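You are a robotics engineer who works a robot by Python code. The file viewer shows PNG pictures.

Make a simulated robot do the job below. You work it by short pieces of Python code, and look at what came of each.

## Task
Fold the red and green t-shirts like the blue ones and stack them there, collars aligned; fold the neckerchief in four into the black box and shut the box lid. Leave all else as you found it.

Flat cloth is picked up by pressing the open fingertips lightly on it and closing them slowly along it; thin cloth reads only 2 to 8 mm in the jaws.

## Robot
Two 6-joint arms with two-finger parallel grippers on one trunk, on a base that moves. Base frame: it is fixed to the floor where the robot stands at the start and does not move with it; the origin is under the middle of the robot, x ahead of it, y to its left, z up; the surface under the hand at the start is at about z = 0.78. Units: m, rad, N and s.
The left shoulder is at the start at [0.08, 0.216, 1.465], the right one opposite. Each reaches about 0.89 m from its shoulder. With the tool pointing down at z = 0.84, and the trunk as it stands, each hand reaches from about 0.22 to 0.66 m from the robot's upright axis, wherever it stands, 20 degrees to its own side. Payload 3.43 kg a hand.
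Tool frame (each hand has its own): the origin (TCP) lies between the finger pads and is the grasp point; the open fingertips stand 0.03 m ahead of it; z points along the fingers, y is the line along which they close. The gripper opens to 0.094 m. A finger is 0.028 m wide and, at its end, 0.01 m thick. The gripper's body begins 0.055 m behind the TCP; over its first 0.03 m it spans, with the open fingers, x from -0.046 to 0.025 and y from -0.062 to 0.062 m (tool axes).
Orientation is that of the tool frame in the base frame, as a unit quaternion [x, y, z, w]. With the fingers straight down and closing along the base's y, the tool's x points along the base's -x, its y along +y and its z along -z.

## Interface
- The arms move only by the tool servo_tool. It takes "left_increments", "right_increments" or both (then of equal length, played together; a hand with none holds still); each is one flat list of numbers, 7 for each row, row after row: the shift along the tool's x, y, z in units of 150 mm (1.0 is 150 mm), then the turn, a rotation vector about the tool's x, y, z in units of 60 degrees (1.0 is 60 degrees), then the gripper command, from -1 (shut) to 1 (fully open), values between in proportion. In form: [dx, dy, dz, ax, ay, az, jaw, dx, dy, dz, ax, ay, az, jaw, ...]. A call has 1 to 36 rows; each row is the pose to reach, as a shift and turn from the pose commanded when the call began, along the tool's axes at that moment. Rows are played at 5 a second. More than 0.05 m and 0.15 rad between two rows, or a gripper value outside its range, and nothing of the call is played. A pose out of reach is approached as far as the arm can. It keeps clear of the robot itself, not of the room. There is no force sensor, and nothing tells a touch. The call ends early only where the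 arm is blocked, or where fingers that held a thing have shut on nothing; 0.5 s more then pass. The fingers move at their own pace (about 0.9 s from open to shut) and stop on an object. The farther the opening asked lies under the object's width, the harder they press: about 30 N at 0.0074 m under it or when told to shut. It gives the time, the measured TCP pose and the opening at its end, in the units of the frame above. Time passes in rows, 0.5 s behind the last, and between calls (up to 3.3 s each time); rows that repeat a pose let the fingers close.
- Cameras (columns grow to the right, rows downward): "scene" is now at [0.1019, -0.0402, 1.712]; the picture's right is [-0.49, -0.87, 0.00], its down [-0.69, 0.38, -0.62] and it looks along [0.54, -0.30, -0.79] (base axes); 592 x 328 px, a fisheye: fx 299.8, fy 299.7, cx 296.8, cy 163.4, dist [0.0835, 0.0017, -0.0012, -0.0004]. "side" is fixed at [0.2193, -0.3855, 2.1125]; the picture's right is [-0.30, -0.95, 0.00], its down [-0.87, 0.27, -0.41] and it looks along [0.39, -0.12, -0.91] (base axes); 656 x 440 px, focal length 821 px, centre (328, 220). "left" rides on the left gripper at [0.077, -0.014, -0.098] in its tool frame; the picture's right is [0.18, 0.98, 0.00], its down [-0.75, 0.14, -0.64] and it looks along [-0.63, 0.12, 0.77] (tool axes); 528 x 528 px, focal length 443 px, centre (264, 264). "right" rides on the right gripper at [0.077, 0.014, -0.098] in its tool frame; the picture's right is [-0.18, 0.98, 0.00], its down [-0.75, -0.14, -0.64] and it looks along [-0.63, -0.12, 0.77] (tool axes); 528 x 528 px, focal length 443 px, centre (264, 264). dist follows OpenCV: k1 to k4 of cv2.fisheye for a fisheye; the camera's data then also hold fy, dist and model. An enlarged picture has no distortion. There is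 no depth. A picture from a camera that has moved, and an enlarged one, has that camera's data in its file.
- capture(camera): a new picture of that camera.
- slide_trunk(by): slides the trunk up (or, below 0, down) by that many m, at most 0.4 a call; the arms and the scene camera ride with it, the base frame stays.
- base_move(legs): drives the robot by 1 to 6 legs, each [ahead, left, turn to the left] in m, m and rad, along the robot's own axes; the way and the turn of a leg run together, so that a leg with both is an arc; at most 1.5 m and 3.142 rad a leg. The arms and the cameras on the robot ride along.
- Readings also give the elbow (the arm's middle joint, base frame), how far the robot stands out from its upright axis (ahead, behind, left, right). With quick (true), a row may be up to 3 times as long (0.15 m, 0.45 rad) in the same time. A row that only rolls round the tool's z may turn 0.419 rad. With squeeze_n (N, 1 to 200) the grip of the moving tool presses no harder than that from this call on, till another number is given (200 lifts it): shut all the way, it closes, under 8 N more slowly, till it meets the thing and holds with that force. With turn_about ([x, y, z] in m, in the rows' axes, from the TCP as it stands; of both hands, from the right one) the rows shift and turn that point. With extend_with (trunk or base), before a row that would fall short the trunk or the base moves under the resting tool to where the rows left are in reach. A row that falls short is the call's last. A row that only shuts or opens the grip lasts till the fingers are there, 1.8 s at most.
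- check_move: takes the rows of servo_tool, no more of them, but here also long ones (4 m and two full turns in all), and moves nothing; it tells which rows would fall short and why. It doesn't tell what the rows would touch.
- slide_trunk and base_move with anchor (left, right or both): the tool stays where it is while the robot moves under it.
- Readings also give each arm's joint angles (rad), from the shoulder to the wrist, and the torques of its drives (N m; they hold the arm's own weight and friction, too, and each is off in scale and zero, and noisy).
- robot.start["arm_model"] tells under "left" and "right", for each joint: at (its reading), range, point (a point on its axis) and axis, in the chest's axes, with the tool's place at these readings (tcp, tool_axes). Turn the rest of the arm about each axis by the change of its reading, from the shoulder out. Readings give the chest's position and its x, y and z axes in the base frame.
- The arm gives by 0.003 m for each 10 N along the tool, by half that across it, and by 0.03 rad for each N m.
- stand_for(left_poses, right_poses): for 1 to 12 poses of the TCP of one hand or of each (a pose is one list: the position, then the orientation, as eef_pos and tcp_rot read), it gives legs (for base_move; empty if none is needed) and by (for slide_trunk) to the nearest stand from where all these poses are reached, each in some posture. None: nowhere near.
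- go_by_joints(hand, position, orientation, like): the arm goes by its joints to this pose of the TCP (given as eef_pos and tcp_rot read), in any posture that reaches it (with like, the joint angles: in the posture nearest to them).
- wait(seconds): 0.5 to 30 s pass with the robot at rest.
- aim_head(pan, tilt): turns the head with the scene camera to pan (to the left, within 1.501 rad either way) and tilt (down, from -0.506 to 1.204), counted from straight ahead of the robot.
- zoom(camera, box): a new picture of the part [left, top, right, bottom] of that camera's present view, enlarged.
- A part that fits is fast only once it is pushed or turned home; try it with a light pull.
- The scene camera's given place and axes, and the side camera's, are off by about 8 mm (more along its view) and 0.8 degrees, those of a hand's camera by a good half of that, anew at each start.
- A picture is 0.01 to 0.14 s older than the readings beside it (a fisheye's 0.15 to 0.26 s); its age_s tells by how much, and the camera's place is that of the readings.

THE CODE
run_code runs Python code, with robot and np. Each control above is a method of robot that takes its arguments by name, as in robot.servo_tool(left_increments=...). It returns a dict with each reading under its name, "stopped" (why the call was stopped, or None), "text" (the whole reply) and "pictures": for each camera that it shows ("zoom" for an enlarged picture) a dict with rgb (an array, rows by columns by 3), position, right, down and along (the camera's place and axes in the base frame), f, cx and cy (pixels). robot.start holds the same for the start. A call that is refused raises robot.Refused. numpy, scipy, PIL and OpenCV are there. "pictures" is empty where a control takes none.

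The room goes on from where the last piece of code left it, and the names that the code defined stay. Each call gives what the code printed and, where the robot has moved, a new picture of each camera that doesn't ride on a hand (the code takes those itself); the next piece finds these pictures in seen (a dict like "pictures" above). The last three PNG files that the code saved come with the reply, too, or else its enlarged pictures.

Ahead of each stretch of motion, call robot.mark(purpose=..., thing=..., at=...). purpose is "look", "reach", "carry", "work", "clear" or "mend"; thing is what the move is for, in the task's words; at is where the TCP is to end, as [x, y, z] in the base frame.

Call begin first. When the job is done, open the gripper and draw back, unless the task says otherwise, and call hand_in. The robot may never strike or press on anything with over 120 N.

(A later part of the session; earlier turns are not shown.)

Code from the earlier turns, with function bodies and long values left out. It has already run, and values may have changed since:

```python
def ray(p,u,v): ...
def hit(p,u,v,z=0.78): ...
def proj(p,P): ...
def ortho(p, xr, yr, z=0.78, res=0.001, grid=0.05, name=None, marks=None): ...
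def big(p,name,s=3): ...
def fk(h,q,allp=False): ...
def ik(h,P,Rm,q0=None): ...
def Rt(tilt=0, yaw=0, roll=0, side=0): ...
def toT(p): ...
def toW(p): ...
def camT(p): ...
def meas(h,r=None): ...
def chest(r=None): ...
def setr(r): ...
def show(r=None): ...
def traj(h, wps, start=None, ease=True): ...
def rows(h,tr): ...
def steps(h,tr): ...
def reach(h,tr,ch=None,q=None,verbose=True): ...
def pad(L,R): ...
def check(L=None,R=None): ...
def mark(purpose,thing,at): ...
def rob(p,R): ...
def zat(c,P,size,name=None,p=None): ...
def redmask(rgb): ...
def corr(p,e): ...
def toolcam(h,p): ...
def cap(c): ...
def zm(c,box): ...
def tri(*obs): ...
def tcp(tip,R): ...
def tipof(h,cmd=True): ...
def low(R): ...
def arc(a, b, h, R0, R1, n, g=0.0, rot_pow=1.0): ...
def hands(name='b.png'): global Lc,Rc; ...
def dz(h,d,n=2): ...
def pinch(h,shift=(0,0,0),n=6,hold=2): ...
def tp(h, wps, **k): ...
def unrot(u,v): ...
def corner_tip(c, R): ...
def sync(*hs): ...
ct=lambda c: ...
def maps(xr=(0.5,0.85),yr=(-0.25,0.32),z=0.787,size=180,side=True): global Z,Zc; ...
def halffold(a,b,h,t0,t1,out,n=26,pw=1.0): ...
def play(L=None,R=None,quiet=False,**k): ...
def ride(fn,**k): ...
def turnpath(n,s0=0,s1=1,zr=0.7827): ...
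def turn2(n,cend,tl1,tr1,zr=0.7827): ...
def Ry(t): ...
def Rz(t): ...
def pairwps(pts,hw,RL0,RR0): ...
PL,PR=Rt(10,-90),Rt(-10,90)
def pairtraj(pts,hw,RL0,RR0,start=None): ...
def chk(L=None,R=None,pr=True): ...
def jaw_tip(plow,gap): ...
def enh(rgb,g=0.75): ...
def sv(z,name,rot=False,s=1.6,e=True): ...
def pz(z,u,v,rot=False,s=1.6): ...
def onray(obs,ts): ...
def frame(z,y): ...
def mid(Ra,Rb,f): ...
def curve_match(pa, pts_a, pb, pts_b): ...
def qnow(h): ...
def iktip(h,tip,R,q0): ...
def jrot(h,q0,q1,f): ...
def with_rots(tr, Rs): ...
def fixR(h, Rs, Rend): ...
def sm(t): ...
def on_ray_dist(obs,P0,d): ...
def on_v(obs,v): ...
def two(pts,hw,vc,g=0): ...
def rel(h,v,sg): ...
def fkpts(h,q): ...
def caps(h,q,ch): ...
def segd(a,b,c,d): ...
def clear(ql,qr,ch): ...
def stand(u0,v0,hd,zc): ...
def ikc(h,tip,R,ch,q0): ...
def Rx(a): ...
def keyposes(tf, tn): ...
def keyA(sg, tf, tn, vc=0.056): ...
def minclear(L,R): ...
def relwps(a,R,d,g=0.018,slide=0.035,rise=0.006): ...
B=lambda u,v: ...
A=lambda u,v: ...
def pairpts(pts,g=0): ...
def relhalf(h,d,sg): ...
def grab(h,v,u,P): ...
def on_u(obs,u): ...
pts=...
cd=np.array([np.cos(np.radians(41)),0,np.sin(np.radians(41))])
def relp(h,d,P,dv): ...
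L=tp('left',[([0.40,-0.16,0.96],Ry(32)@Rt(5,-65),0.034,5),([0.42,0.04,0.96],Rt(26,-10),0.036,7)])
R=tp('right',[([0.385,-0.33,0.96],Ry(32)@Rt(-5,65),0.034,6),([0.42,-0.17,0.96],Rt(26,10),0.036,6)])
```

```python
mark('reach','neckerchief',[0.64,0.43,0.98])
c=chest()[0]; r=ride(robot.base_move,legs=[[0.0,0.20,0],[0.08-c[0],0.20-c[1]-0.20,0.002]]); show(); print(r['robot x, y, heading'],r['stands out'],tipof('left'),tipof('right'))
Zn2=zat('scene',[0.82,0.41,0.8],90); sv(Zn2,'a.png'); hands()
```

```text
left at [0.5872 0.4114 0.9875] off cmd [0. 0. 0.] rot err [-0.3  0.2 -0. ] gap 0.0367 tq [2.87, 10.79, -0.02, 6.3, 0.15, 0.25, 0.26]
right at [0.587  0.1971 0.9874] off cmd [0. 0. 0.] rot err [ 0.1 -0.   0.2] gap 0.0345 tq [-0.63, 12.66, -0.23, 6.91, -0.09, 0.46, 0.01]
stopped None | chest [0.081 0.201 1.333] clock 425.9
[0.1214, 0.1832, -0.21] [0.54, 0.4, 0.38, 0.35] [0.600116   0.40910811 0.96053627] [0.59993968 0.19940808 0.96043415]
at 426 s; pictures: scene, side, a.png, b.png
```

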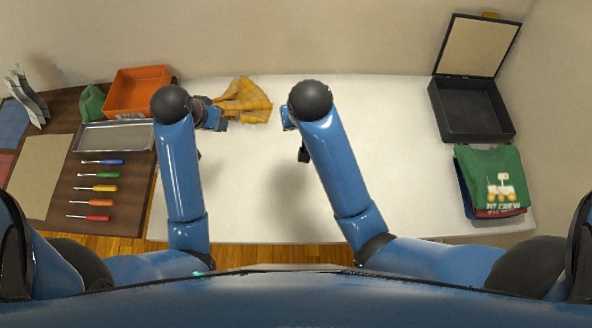

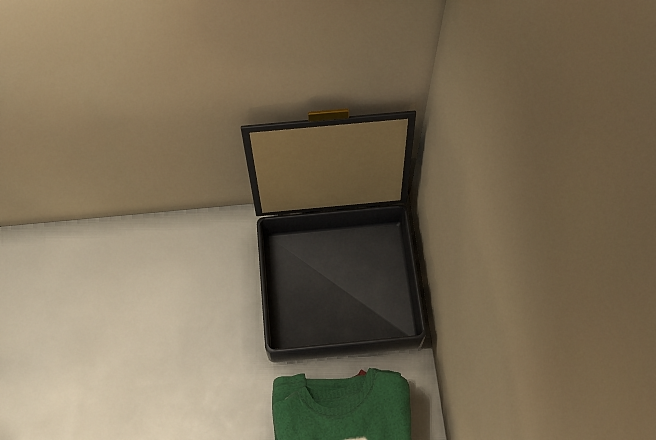

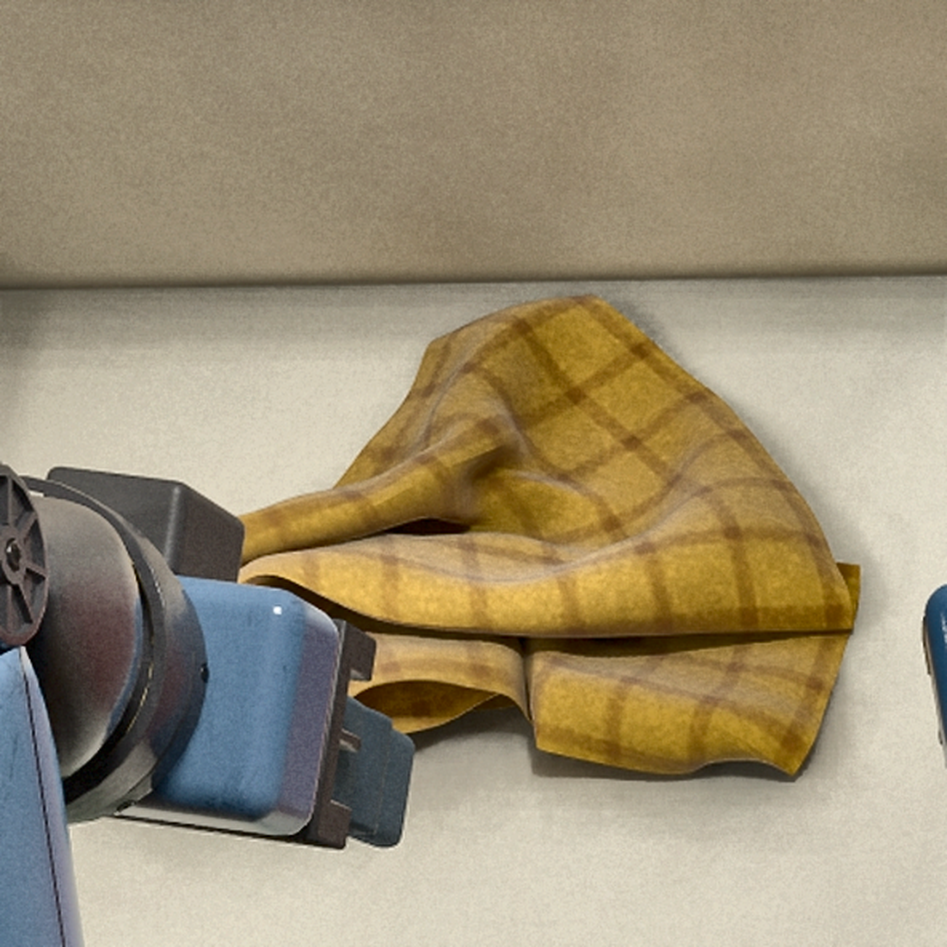

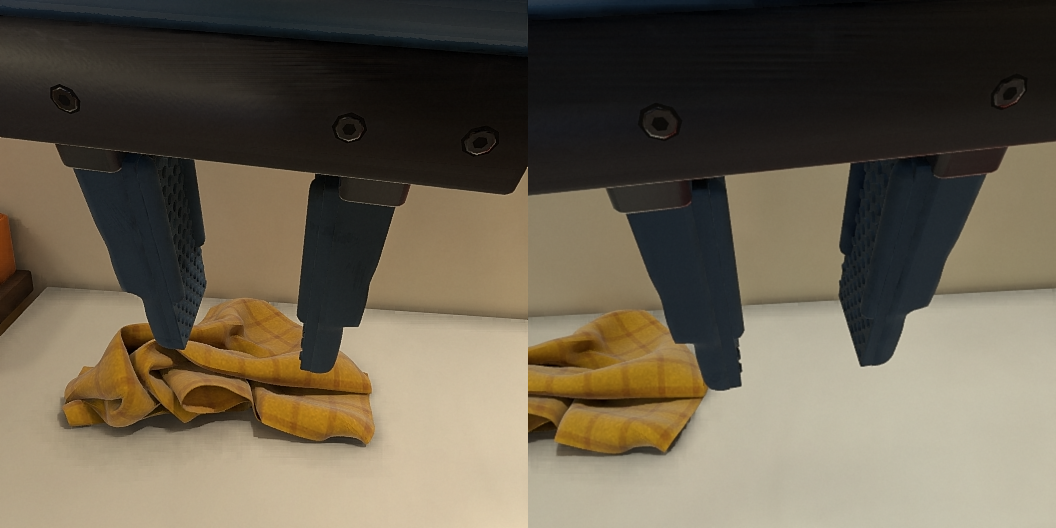

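```python
zl=zm('left',[140,30,380,270]); sv(zl,'a.png',True,s=2)
zl2=zm('left',[280,40,480,240]); sv(zl2,'b.png',True,s=2)
zr=zm('right',[328,50,528,250]); sv(zr,'c.png',True,s=2)
```

```text
at 426 s; pictures: a.png, b.png, c.png
```

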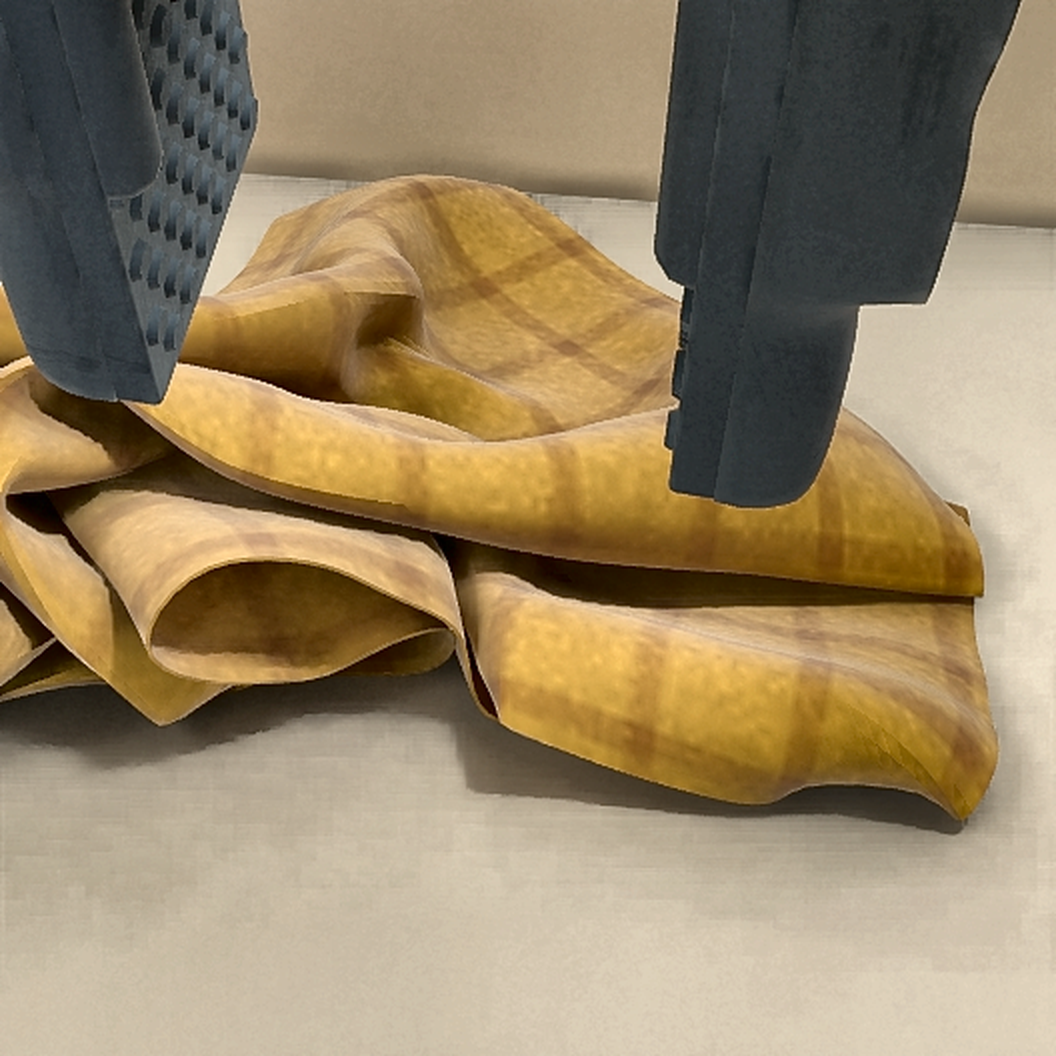

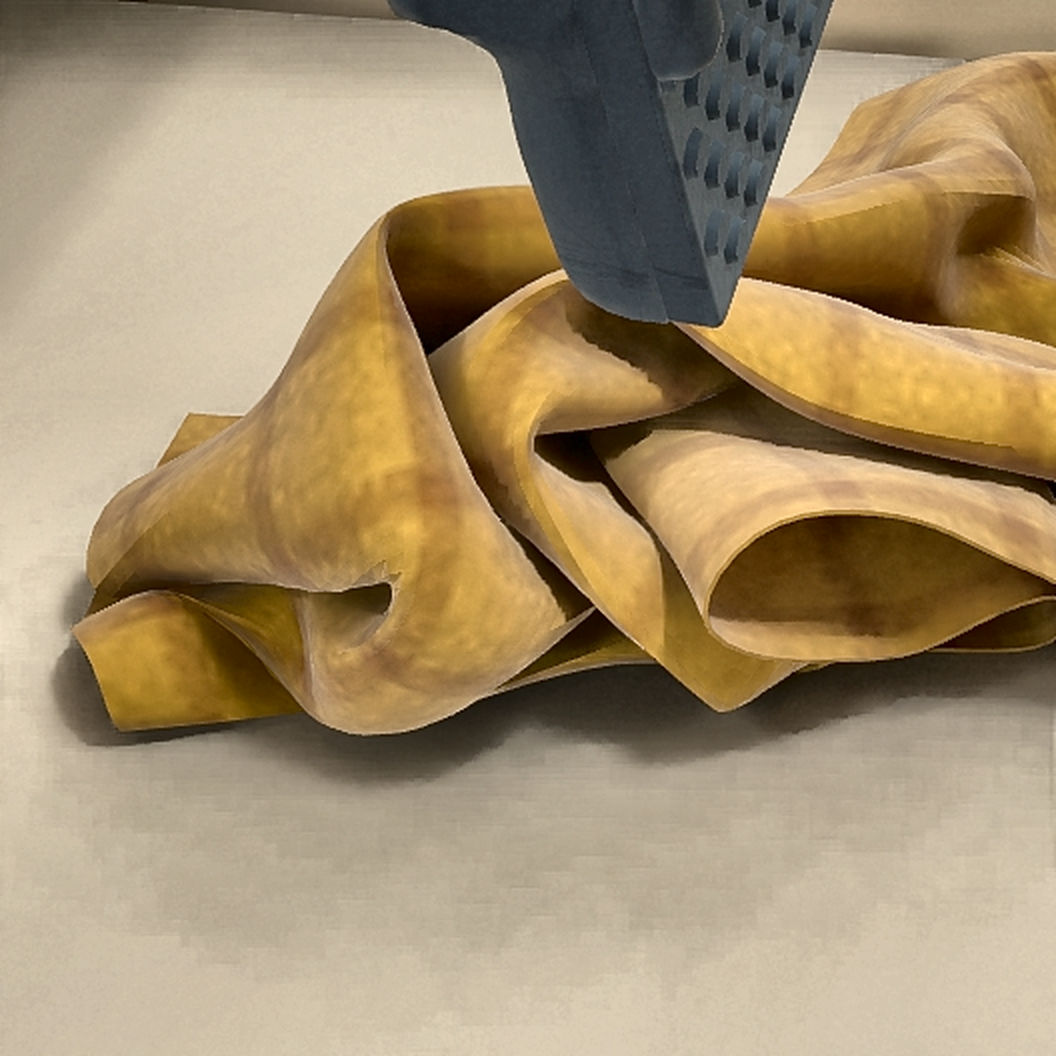

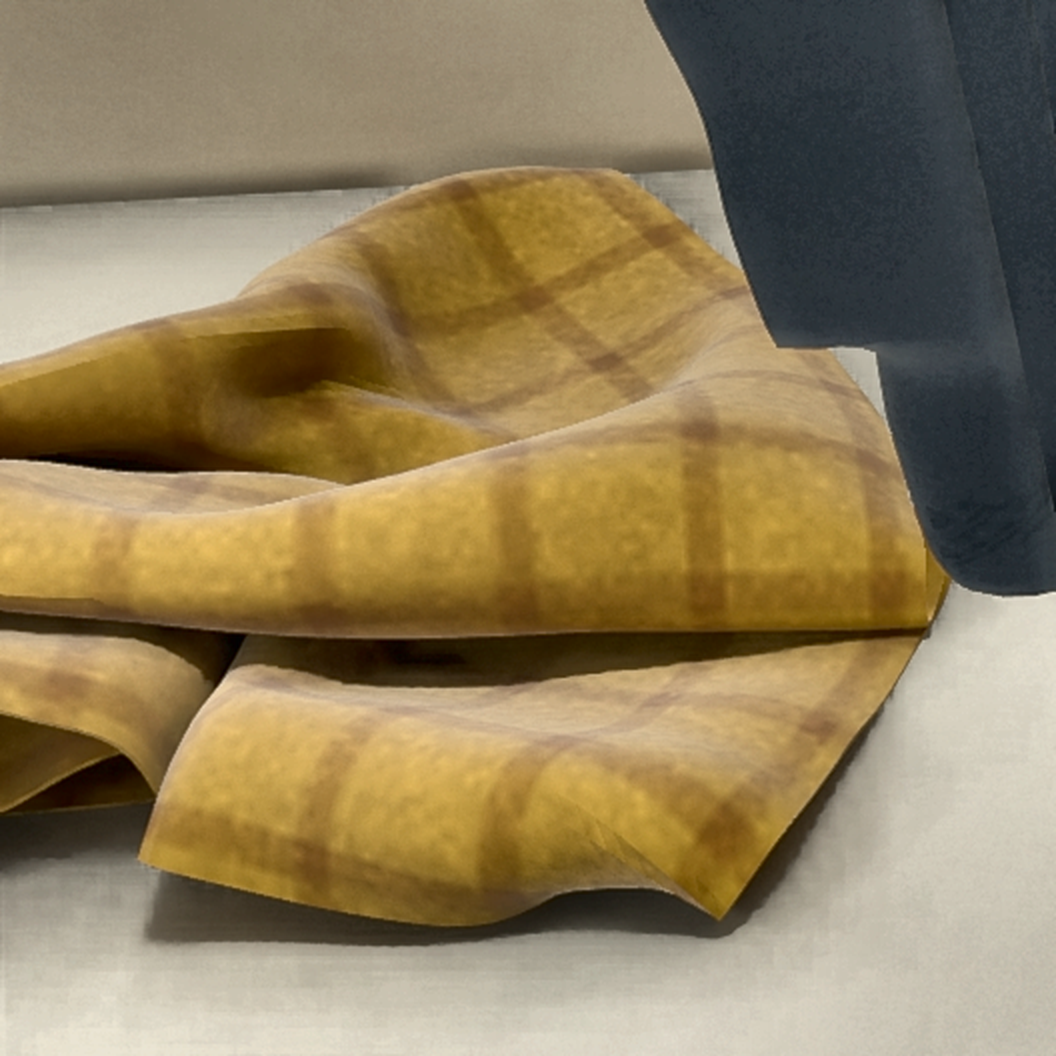

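```python
A_=lambda u,v: pz(zr,u,v,True,2); B_=lambda u,v: pz(zl,u,v,True,2); S_=lambda u,v: pz(Zn2,u,v)
print('A',tri(A_(720,920),B_(962,821),S_(795,777)))
print('fold',tri(A_(140,861),B_(497,717),S_(538,749)))
print('front'); curve_match(A_,[(670,892),(600,888),(520,908),(460,925),(300,900)],B_,[(962,821),(925,795),(880,785),(810,787),(765,804),(690,793),(497,717)])
print('right'); curve_match(A_,[(760,862),(800,800),(860,720)],S_,[(795,777),(820,733),(838,680),(852,633)])
print('p',tri(A_(925,629),B_(983,597),S_(852,631)), tri(A_(620,172),S_(597,296)))
```

```text
A (array([0.7193, 0.3084, 0.7865]), [1.4, 0.7, 1.0])
fold (array([0.7231, 0.3902, 0.7991]), [1.4, 0.7, 1.6])
front
(670, 892) (array([0.7926, 0.3511, 0.7184]), [0.1, 0.1])
(600, 888) (array([0.7839, 0.3588, 0.7294]), [0.1, 0.1])
(520, 908) (array([0.7075, 0.3284, 0.8048]), [0.0, 0.0])
(460, 925) (array([0.6912, 0.3267, 0.8195]), [0.0, 0.0])
(300, 900) (array([0.7281, 0.3721, 0.7871]), [0.0, 0.0])
right
(760, 862) (array([0.723 , 0.3021, 0.7952]), [0.0, 0.0])
(800, 800) (array([0.7312, 0.298 , 0.798 ]), [0.1, 0.1])
(860, 720) (array([0.7519, 0.2945, 0.7935]), [0.1, 0.1])
p (array([0.7777, 0.2912, 0.7866]), [1.1, 0.6, 0.5]) (array([0.9193, 0.3852, 0.796 ]), [1.7, 1.7])
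at 426 s; pictures: none, as the robot has not moved
```

```python
RA=Rt(0,-70,0,30); yA=RA[:,1]; zA=RA[:,2]; dA=np.array([0.94,0.342,0]); print(yA.round(2),zA.round(2))
low0=np.array([0.7155,0.3215,0.7860]); g=0.038
a=low0+yA*g/2
R=tp('right',[([0.66,0.27,0.89],Rt(10,-45,0,22),g,7),(a-zA*0.03,RA,g,6)])
L=tp('left',[([0.50,0.50,0.95],Rt(26,-20),0.036,7)])
if minclear(L,R)>0.01 and chk(L,R):
    mark('reach','neckerchief, first corner',tcp(a,RA)); play(L,R)
    zr2=zm('right',[118,0,398,280]); sv(zr2,'a.png',True)
```

```text
[0.81 0.3  0.5 ] [ 0.47  0.17 -0.87]
clear [0.08 0.09 0.11 0.13 0.14 0.15 0.15 0.15 0.14 0.14 0.14 0.14 0.14] ik 0.0
every row is in reach
left at [0.4873 0.504  0.9768] off cmd [-0.3 -0.5 -0.2] rot err [-0.4  0.2  0. ] gap 0.0367 tq [2.73, 6.47, -0.13, 6.2, 0.35, 0.16, 0.22]
right at [0.7026 0.317  0.8481] off cmd [-0.2  0.2  0.6] rot err [0.  0.  0.1] gap 0.0375 tq [-0.56, 17.1, -0.08, 7.81, 0.04, 0.66, 0.02]
stopped None | chest [0.081 0.201 1.333] clock 429.9
at 430 s; pictures: scene, side, a.png
```

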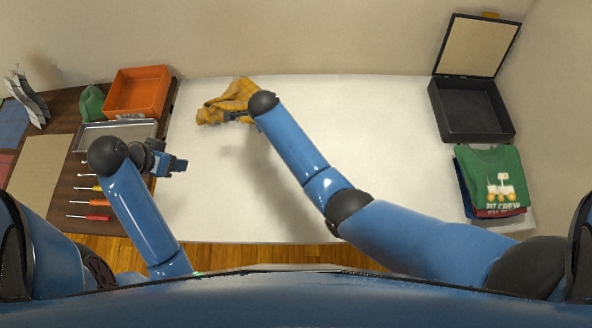

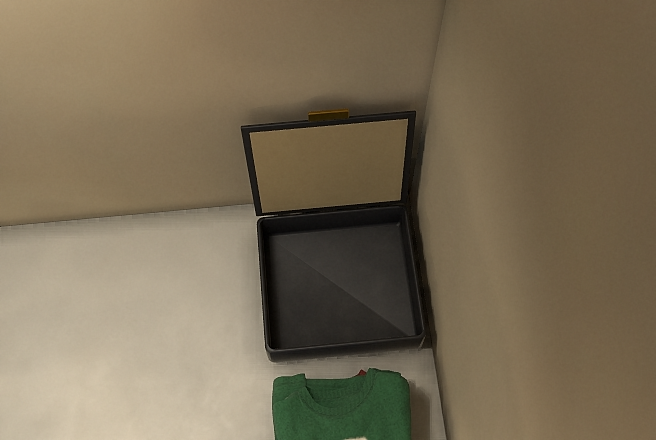

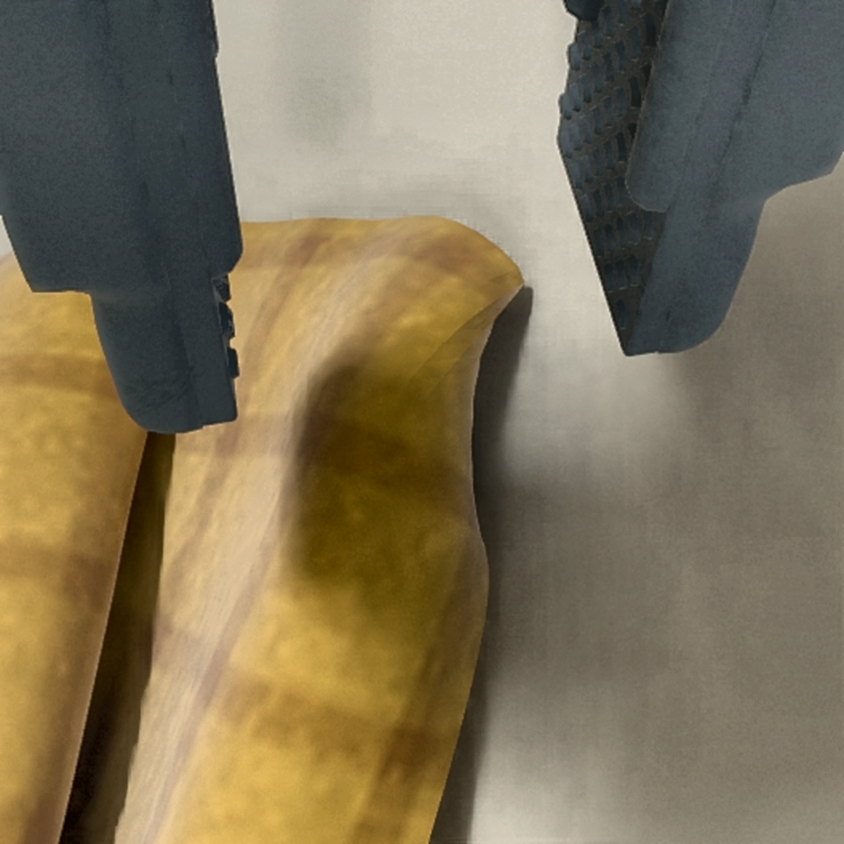

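```python
N_=lambda u,v: pz(zr2,u,v,True)
print(tri(N_(524,284),A_(720,920),B_(962,821)))
curve_match(N_,[(495,320),(478,370),(473,440),(480,530),(487,590)],B_,[(962,821),(925,795),(880,785),(810,787),(765,804),(690,793),(497,717)])
```

```text
(array([0.721 , 0.3085, 0.786 ]), [1.1, 0.7, 1.5])
(495, 320) (array([0.7293, 0.3103, 0.7797]), [0.0, 0.0])
(478, 370) (array([0.7305, 0.3177, 0.7811]), [0.1, 0.1])
(473, 440) (array([0.7301, 0.3272, 0.7812]), [0.0, 0.0])
(480, 530) (array([0.7295, 0.3379, 0.7781]), [0.0, 0.0])
(487, 590) (array([0.7271, 0.3454, 0.7795]), [0.1, 0.1])
at 430 s; pictures: none, as the robot has not moved
```

```python
low0=np.array([0.7175,0.3205,0.7838]); a=low0+yA*g/2
low1=low0+dA*0.012; low2=low0+dA*0.021+[0,0,0.0008]
R=tp('right',[(a,RA,g,4),(low1+yA*0.016,RA,0.032,2),(low2+yA*0.001,RA,0,6),(None,None,0,2),(low2+[-0.005,-0.005,0.035],RA,0,3)])
mark('reach','neckerchief, first corner',R[11][0]); play(None,R)
zr2=zm('right',[118,0,398,280]); sv(zr2,'a.png',True)
```

```text
left at [0.4877 0.5042 0.9766] off cmd [ 0.  -0.3 -0.4] rot err [-0.4  0.2  0. ] gap 0.0367 tq [2.94, 6.26, -0.39, 6.35, 0.38, 0.14, 0.2]
right at [0.7179 0.3177 0.8454] off cmd [-0.2  0.1 -0.2] rot err [ 0.1 -0.1  0.2] gap 0.0022 tq [-0.71, 17.96, -0.19, 8.22, -0.04, 0.54, 0.03]
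stopped None | chest [0.081 0.201 1.333] clock 434.3
at 434 s; pictures: scene, side, a.png
```

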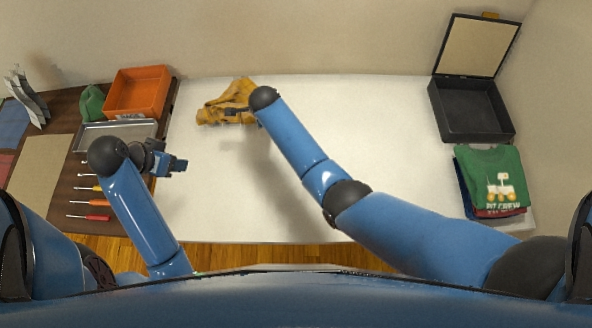

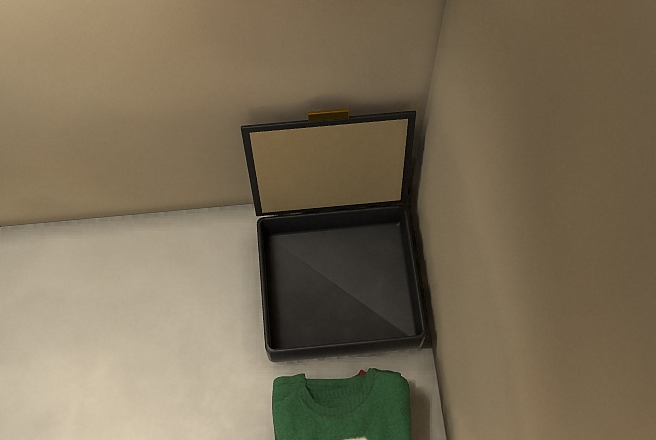

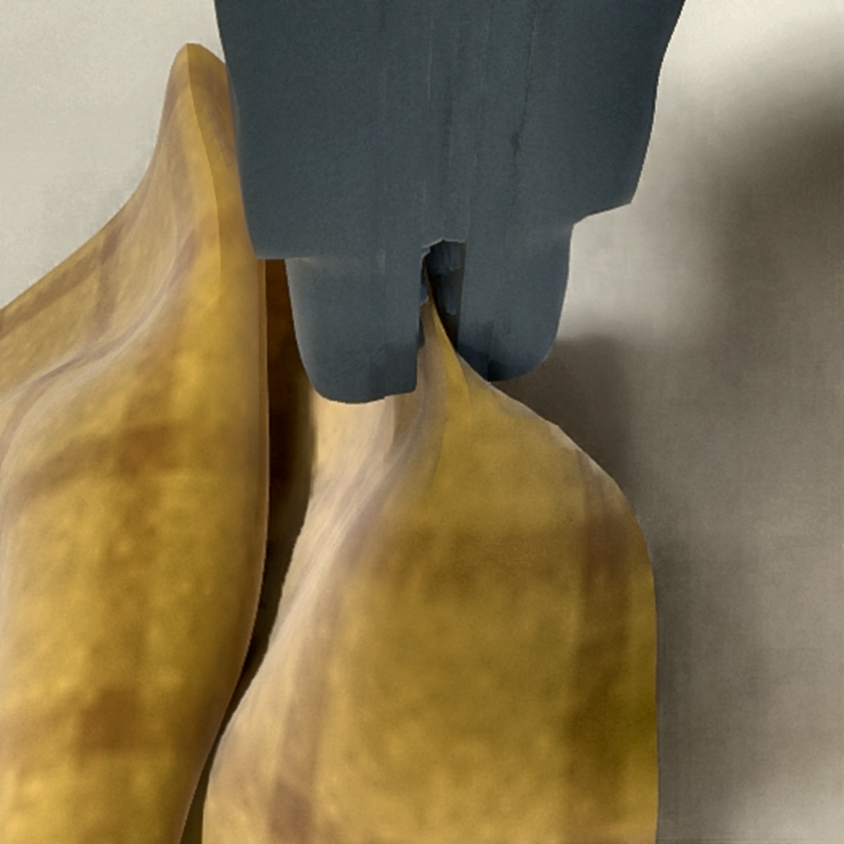

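```python
R=tp('right',[([0.70,0.27,0.93],Rt(0,-70,0,40),0,5),([0.67,0.22,1.14],Rt(0,-68,0,60),0,7),([0.66,0.19,1.34],Rt(0,-66,0,76),0,7)])
if minclear(None,R)>0.01 and chk(None,R):
    mark('carry','neckerchief',R[-1][0]); play(None,R)
    Za=zat('scene',[0.66,0.19,1.08],200); sv(Za,'a.png'); hands()
```

```text
clear [0.15 0.15 0.16 0.16 0.16 0.16 0.17 0.18 0.19 0.2  0.22 0.23 0.25 0.26
 0.28 0.28 0.28 0.28 0.28] ik 0.0
every row is in reach
left at [0.4875 0.504  0.9767] off cmd [-0.1 -0.5 -0.3] rot err [-0.4  0.2  0. ] gap 0.0367 tq [2.72, 6.7, -0.21, 6.2, 0.38, 0.22, 0.28]
right at [0.6336 0.1775 1.3474] off cmd [ 0.2 -0.7  0.1] rot err [ 0.3 -0.1 -0.1] gap 0.0022 tq [-1.18, 15.84, -0.14, 2.66, 0.0, 1.22, 0.05]
stopped None | chest [0.081 0.201 1.333] clock 438.6
at 440 s; pictures: scene, side, a.png, b.png
```

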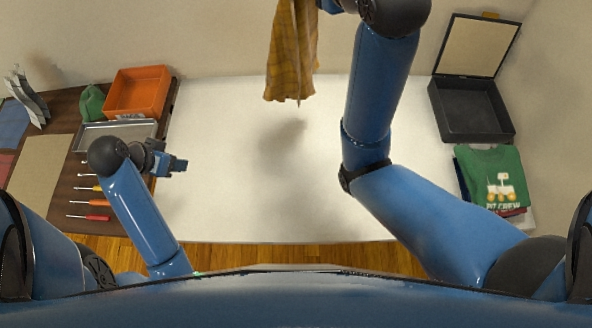

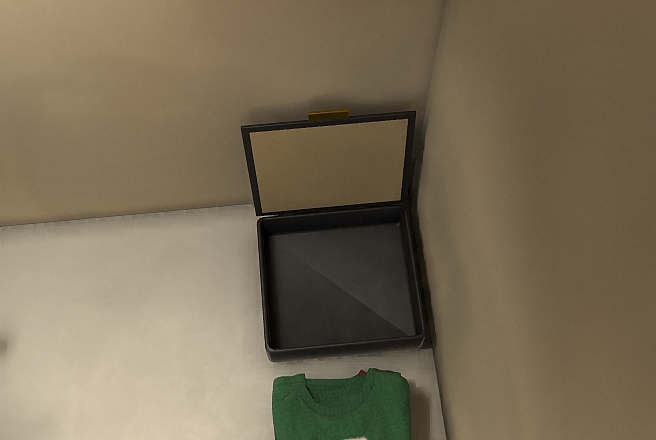

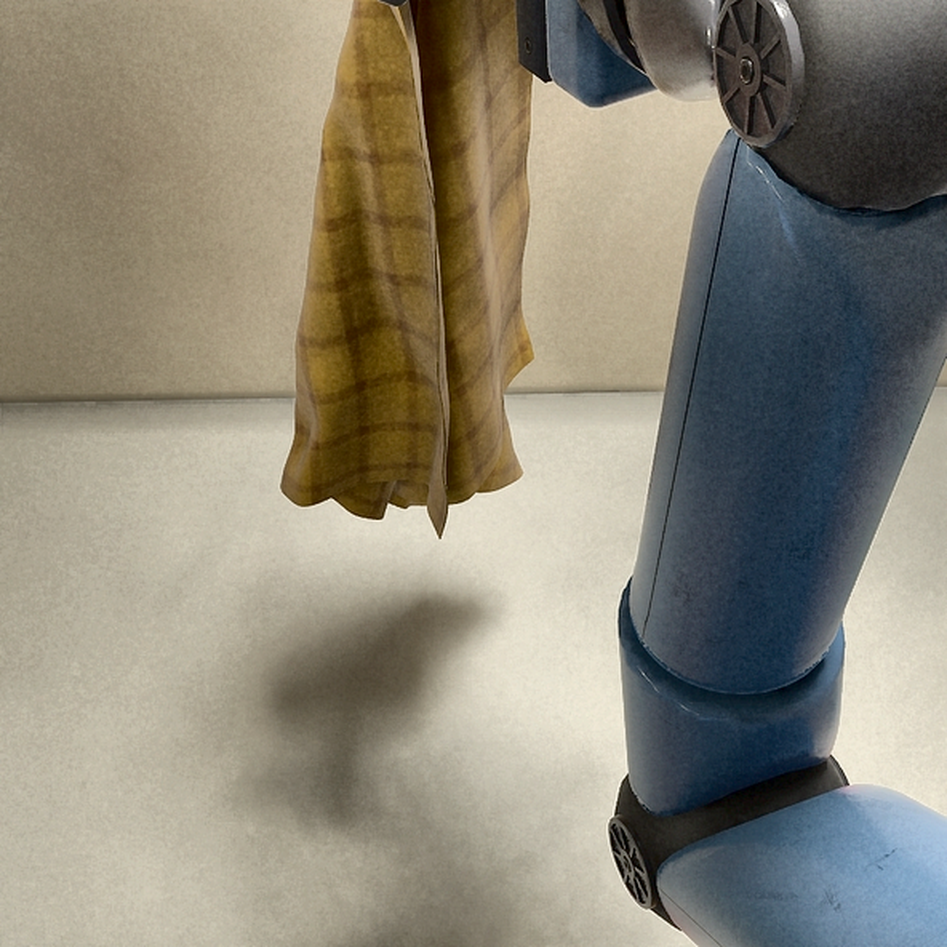

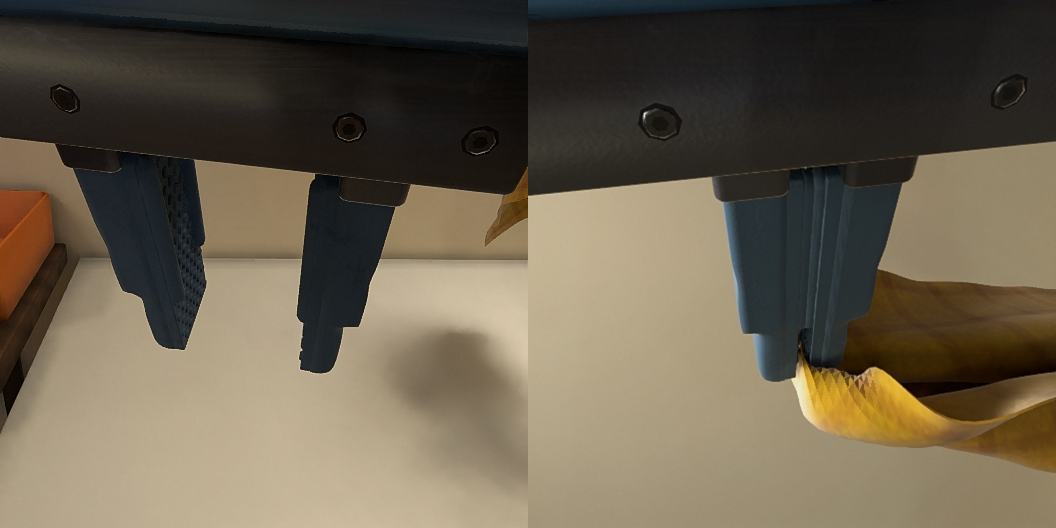

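```python
Zb=zat('scene',[0.64,0.19,1.0],80); sv(Zb,'a.png')
At=tipof('right')
for d in (0.32,0.35,0.38,0.41): print(d,np.round(on_ray_dist(pz(Za,441,540),At,d)[0],3).tolist(), np.round(on_ray_dist(pz(Za,534,358),At,d)[0],3).tolist())
zl=zm('left',[0,230,130,360]); sv(zl,'b.png',True)
for d in (0.45,0.5,0.54): print(d,np.round(on_ray_dist(pz(Lc,487,245,True,1),At,d)[0],3).tolist())
```

```text
0.32 [[0.341, 0.204, 1.36], [0.601, 0.204, 1.026]] [[0.347, 0.187, 1.404], [0.728, 0.15, 1.03]]
0.35 [[0.314, 0.204, 1.394], [0.628, 0.204, 0.992]] [[0.321, 0.189, 1.429], [0.753, 0.148, 1.005]]
0.38 [[0.29, 0.203, 1.425], [0.652, 0.205, 0.96]] [[0.297, 0.192, 1.453], [0.778, 0.146, 0.981]]
0.41 [[0.267, 0.203, 1.455], [0.676, 0.205, 0.931]] [[0.273, 0.194, 1.476], [0.802, 0.143, 0.958]]
0.45 [[0.507, 0.41, 0.978], [0.714, 0.233, 0.895]]
0.5 [[0.422, 0.483, 1.013], [0.8, 0.16, 0.861]]
0.54 [[0.37, 0.527, 1.033], [0.851, 0.116, 0.84]]
at 442 s; pictures: a.png, b.png
```

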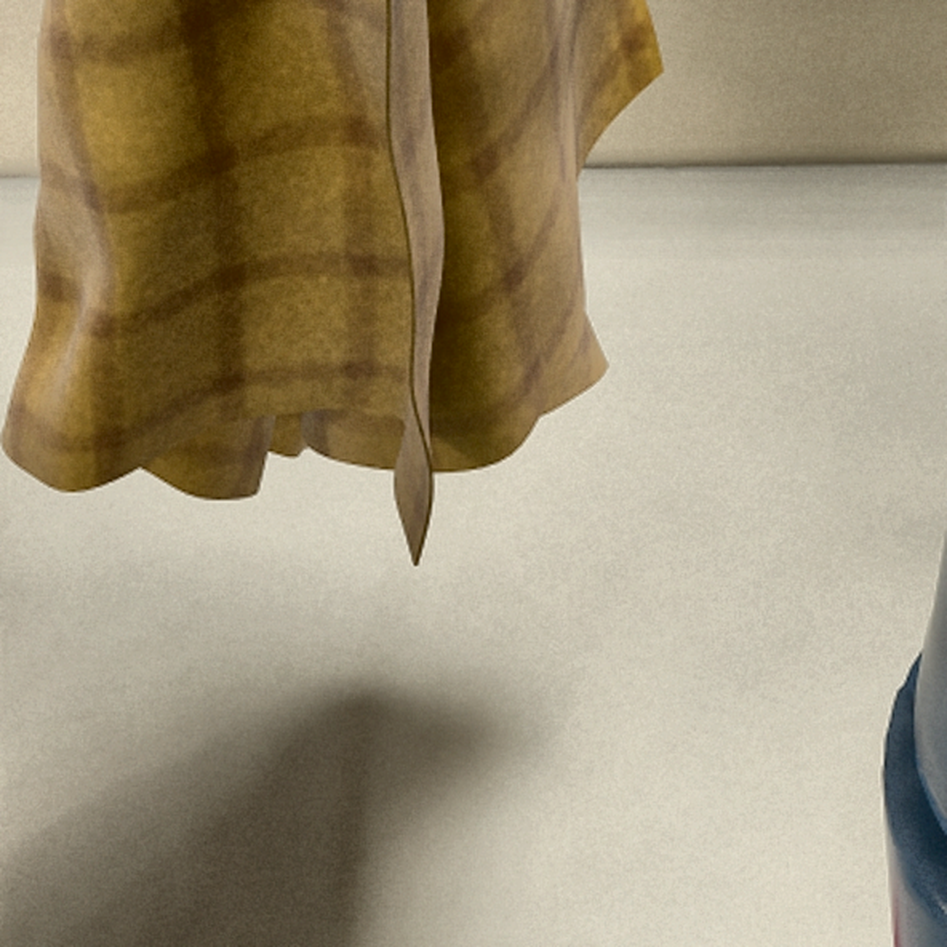

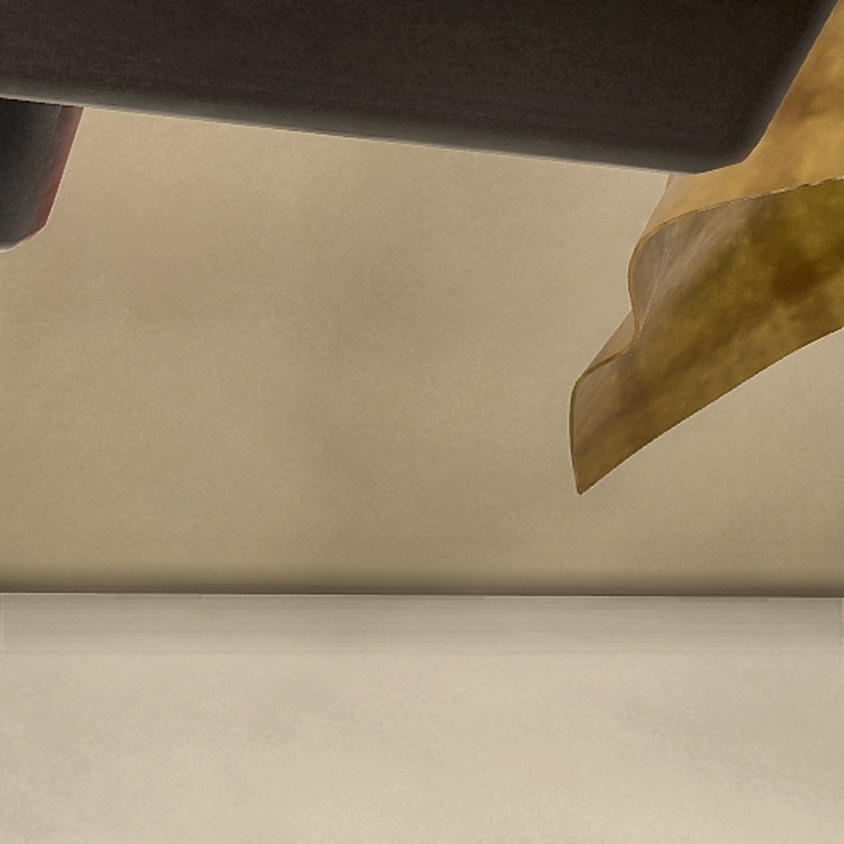

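```python
RB=Rt(70,-12)
L=tp('left',[([0.51,0.36,1.02],Rt(50,-20),0.04,5),([0.54,0.222,1.062],RB,0.04,6)])
if minclear(L,None)>0.01 and chk(L):
    mark('reach','neckerchief, second corner',[0.59,0.21,1.05]); play(L)
    Zb=zat('scene',[0.62,0.2,1.04],80); sv(Zb,'a.png'); zl=cap('left'); sv(zl,'b.png',True)
```

```text
clear [0.28 0.27 0.24 0.21 0.18 0.15 0.11 0.08 0.06 0.04 0.03] ik 0.0321
left hand would fall short: row 4, 5, 6, 7, 8, 9, 10, 11 (row 4: joint 3 at its end (1 is at the shoulder); short by 0.038 m and 0.105 rad; another posture of the arm reaches the last pose; with extend_with the robot looks for a place from which the rows are in reach)
at 442 s; pictures: scene, side
```

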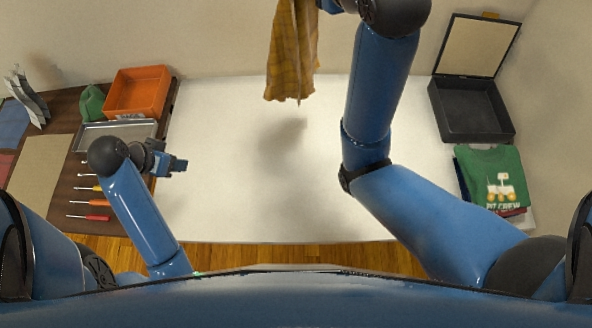

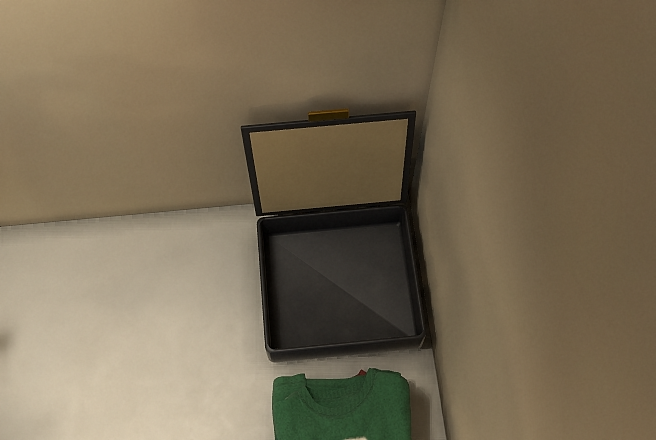

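```python
RB=Rt(66,-12)
R=tp('right',[([0.76,0.19,1.275],Rt(0,-66,0,74),0,10)])
L=tp('left',[([0.58,0.37,0.975],Rt(46,-20),0.04,6),([0.635,0.224,0.998],RB,0.04,7)])
if minclear(L,R)>0.01 and chk(L,R):
    mark('reach','neckerchief, second corner',[0.69,0.21,0.985]); play(L,R)
    Zb=zat('scene',[0.71,0.2,0.98],80); sv(Zb,'a.png'); zl=cap('left'); sv(zl,'b.png',True)
```

```text
clear [0.28 0.28 0.27 0.25 0.24 0.22 0.2  0.18 0.16 0.14 0.12 0.11 0.1 ] ik 0.0
every row is in reach
left at [0.6081 0.2295 1.011 ] off cmd [-0.1 -0.2  0.8] rot err [-0.4  0.3 -0.2] gap 0.0398 tq [2.75, 7.48, -0.54, 7.42, -0.08, 0.88, 0.23]
right at [0.7336 0.1779 1.2835] off cmd [-0.  -0.3  0.2] rot err [-0.1 -0.   0. ] gap 0.0022 tq [-0.65, 16.84, -0.11, 5.48, 0.13, 1.25, 0.03]
stopped None | chest [0.081 0.201 1.333] clock 445.1
at 446 s; pictures: scene, side, a.png, b.png
```

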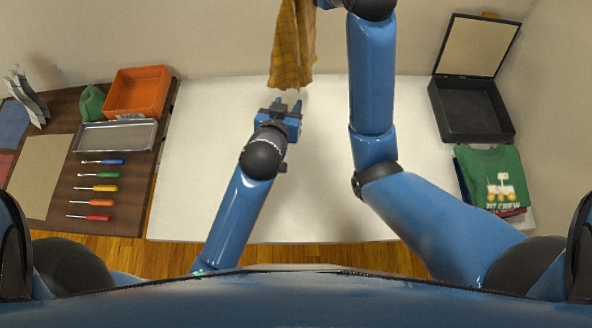

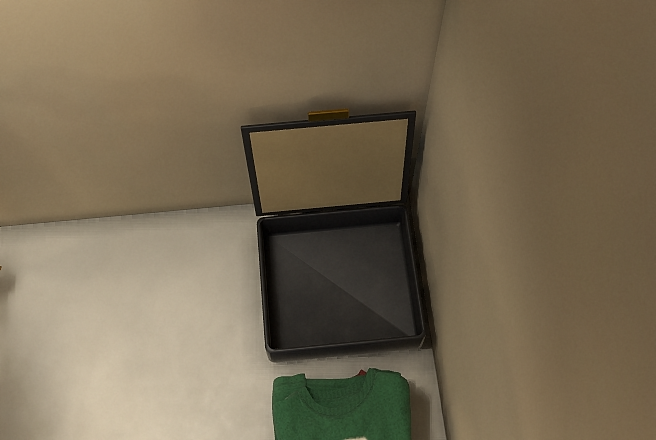

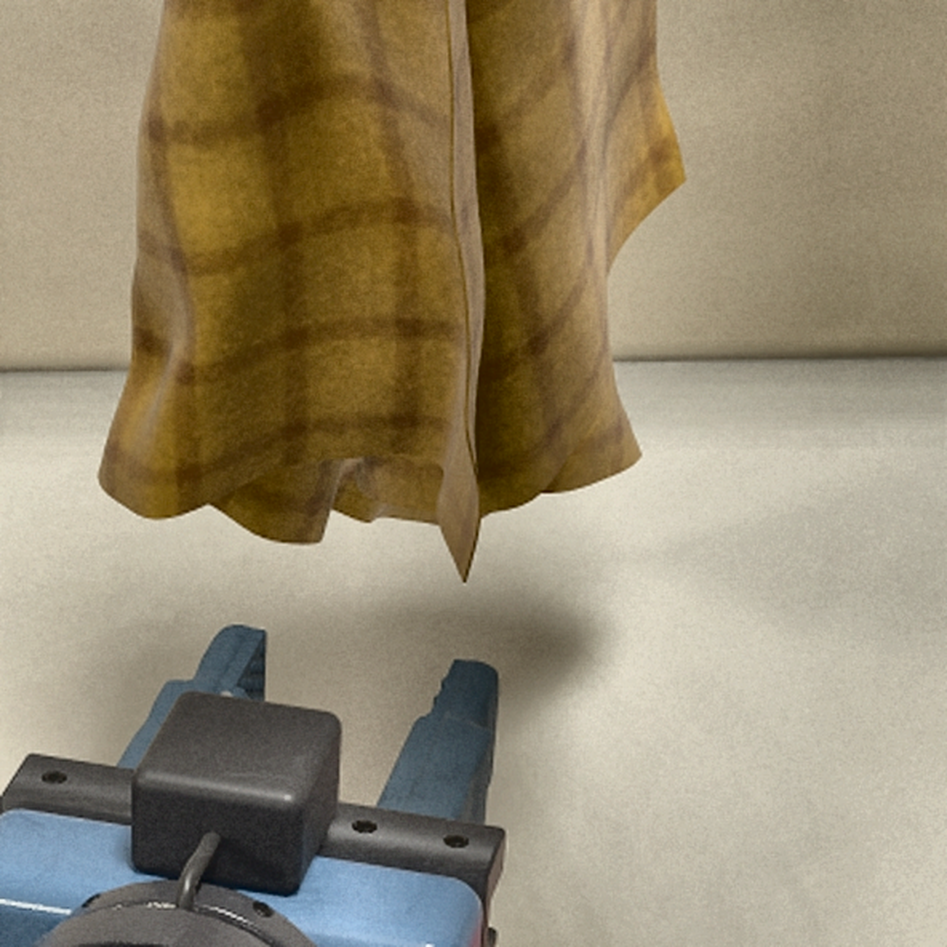

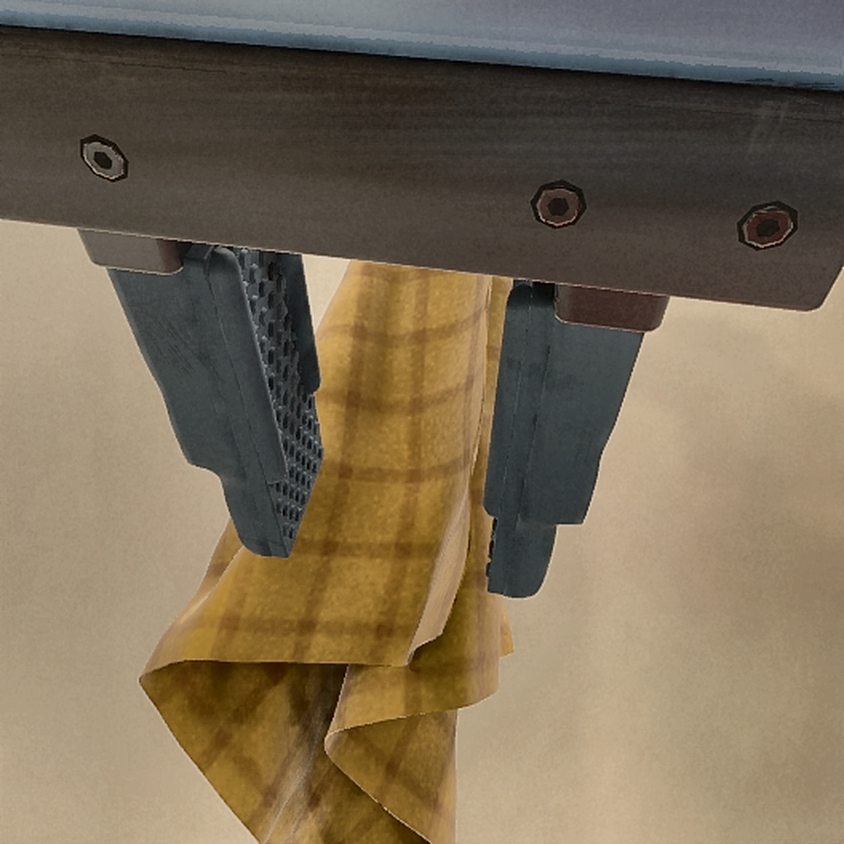

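```python
Bp,e=tri(pz(Zb,465,583),pz(zl,441,634,True)); print(Bp,e,np.linalg.norm(Bp-tipof('right')))
curve_match(lambda u,v: pz(Zb,u,v),[(479,510),(468,420),(467,330),(455,210)],lambda u,v: pz(zl,u,v,True),[(441,634),(462,585),(468,530),(474,460),(484,380),(491,290)])
print('root',tri(pz(Zb,441,468),pz(zl,408,665,True)),tri(pz(Zb,440,520),pz(zl,412,652,True)))
z2=zm('left',[200,80,320,200]); sv(z2,'a.png',True)
```

```text
[0.6848 0.2029 0.9773] [0.4, 0.4] 0.30732188337311744
(479, 510) (array([0.6822, 0.2001, 1.0045]), [0.0, 0.0])
(468, 420) (array([0.6799, 0.2024, 1.0349]), [0.0, 0.0])
(467, 330) (array([0.684 , 0.2026, 1.0567]), [0.0, 0.0])
(455, 210) (array([0.6884, 0.2045, 1.0849]), [0.5, 0.5])
root (array([0.7297, 0.2066, 0.9652]), [2.3, 2.3]) (array([0.7095, 0.2078, 0.9703]), [1.3, 1.3])
at 446 s; pictures: a.png
```

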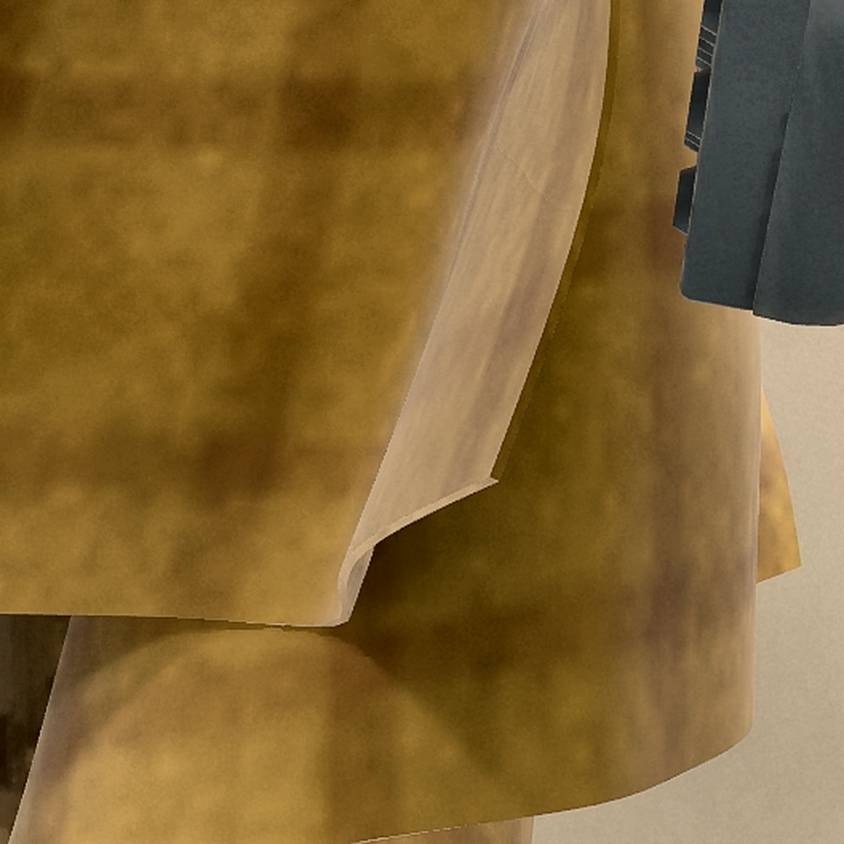

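```python
RB=Rt(66,-2); tB=np.array([0.705,0.2045,0.982])
L=tp('left',[(tB-RB[:,2]*0.04,RB,0.032,4),(tB,RB,0.03,4),(tB,RB,0,5),(tB,RB,0,2)])
if minclear(L,None)>0.01 and chk(L):
    mark('reach','neckerchief, second corner',L[-1][0]); play(L)
    Zb=zat('scene',[0.71,0.2,0.98],80); sv(Zb,'a.png'); zl=zm('left',[150,30,410,290]); sv(zl,'b.png',True)
```

```text
clear [0.1  0.08 0.06 0.05 0.06 0.06 0.06 0.07 0.07 0.07 0.07 0.07 0.07 0.07
 0.07] ik 0.0
every row is in reach
left at [0.6771 0.2052 0.9945] off cmd [-0.5 -0.2  0.3] rot err [-0.6  0.   0.1] gap 0.0018 tq [3.09, 12.04, 0.01, 7.88, -0.44, 0.7, 0.23]
right at [0.7338 0.1781 1.283 ] off cmd [ 0.1 -0.2 -0.3] rot err [-0.1 -0.   0. ] gap 0.0022 tq [-0.65, 16.89, -0.12, 5.54, 0.15, 1.26, 0.05]
stopped None | chest [0.081 0.201 1.333] clock 450.1
at 450 s; pictures: scene, side, a.png, b.png
```

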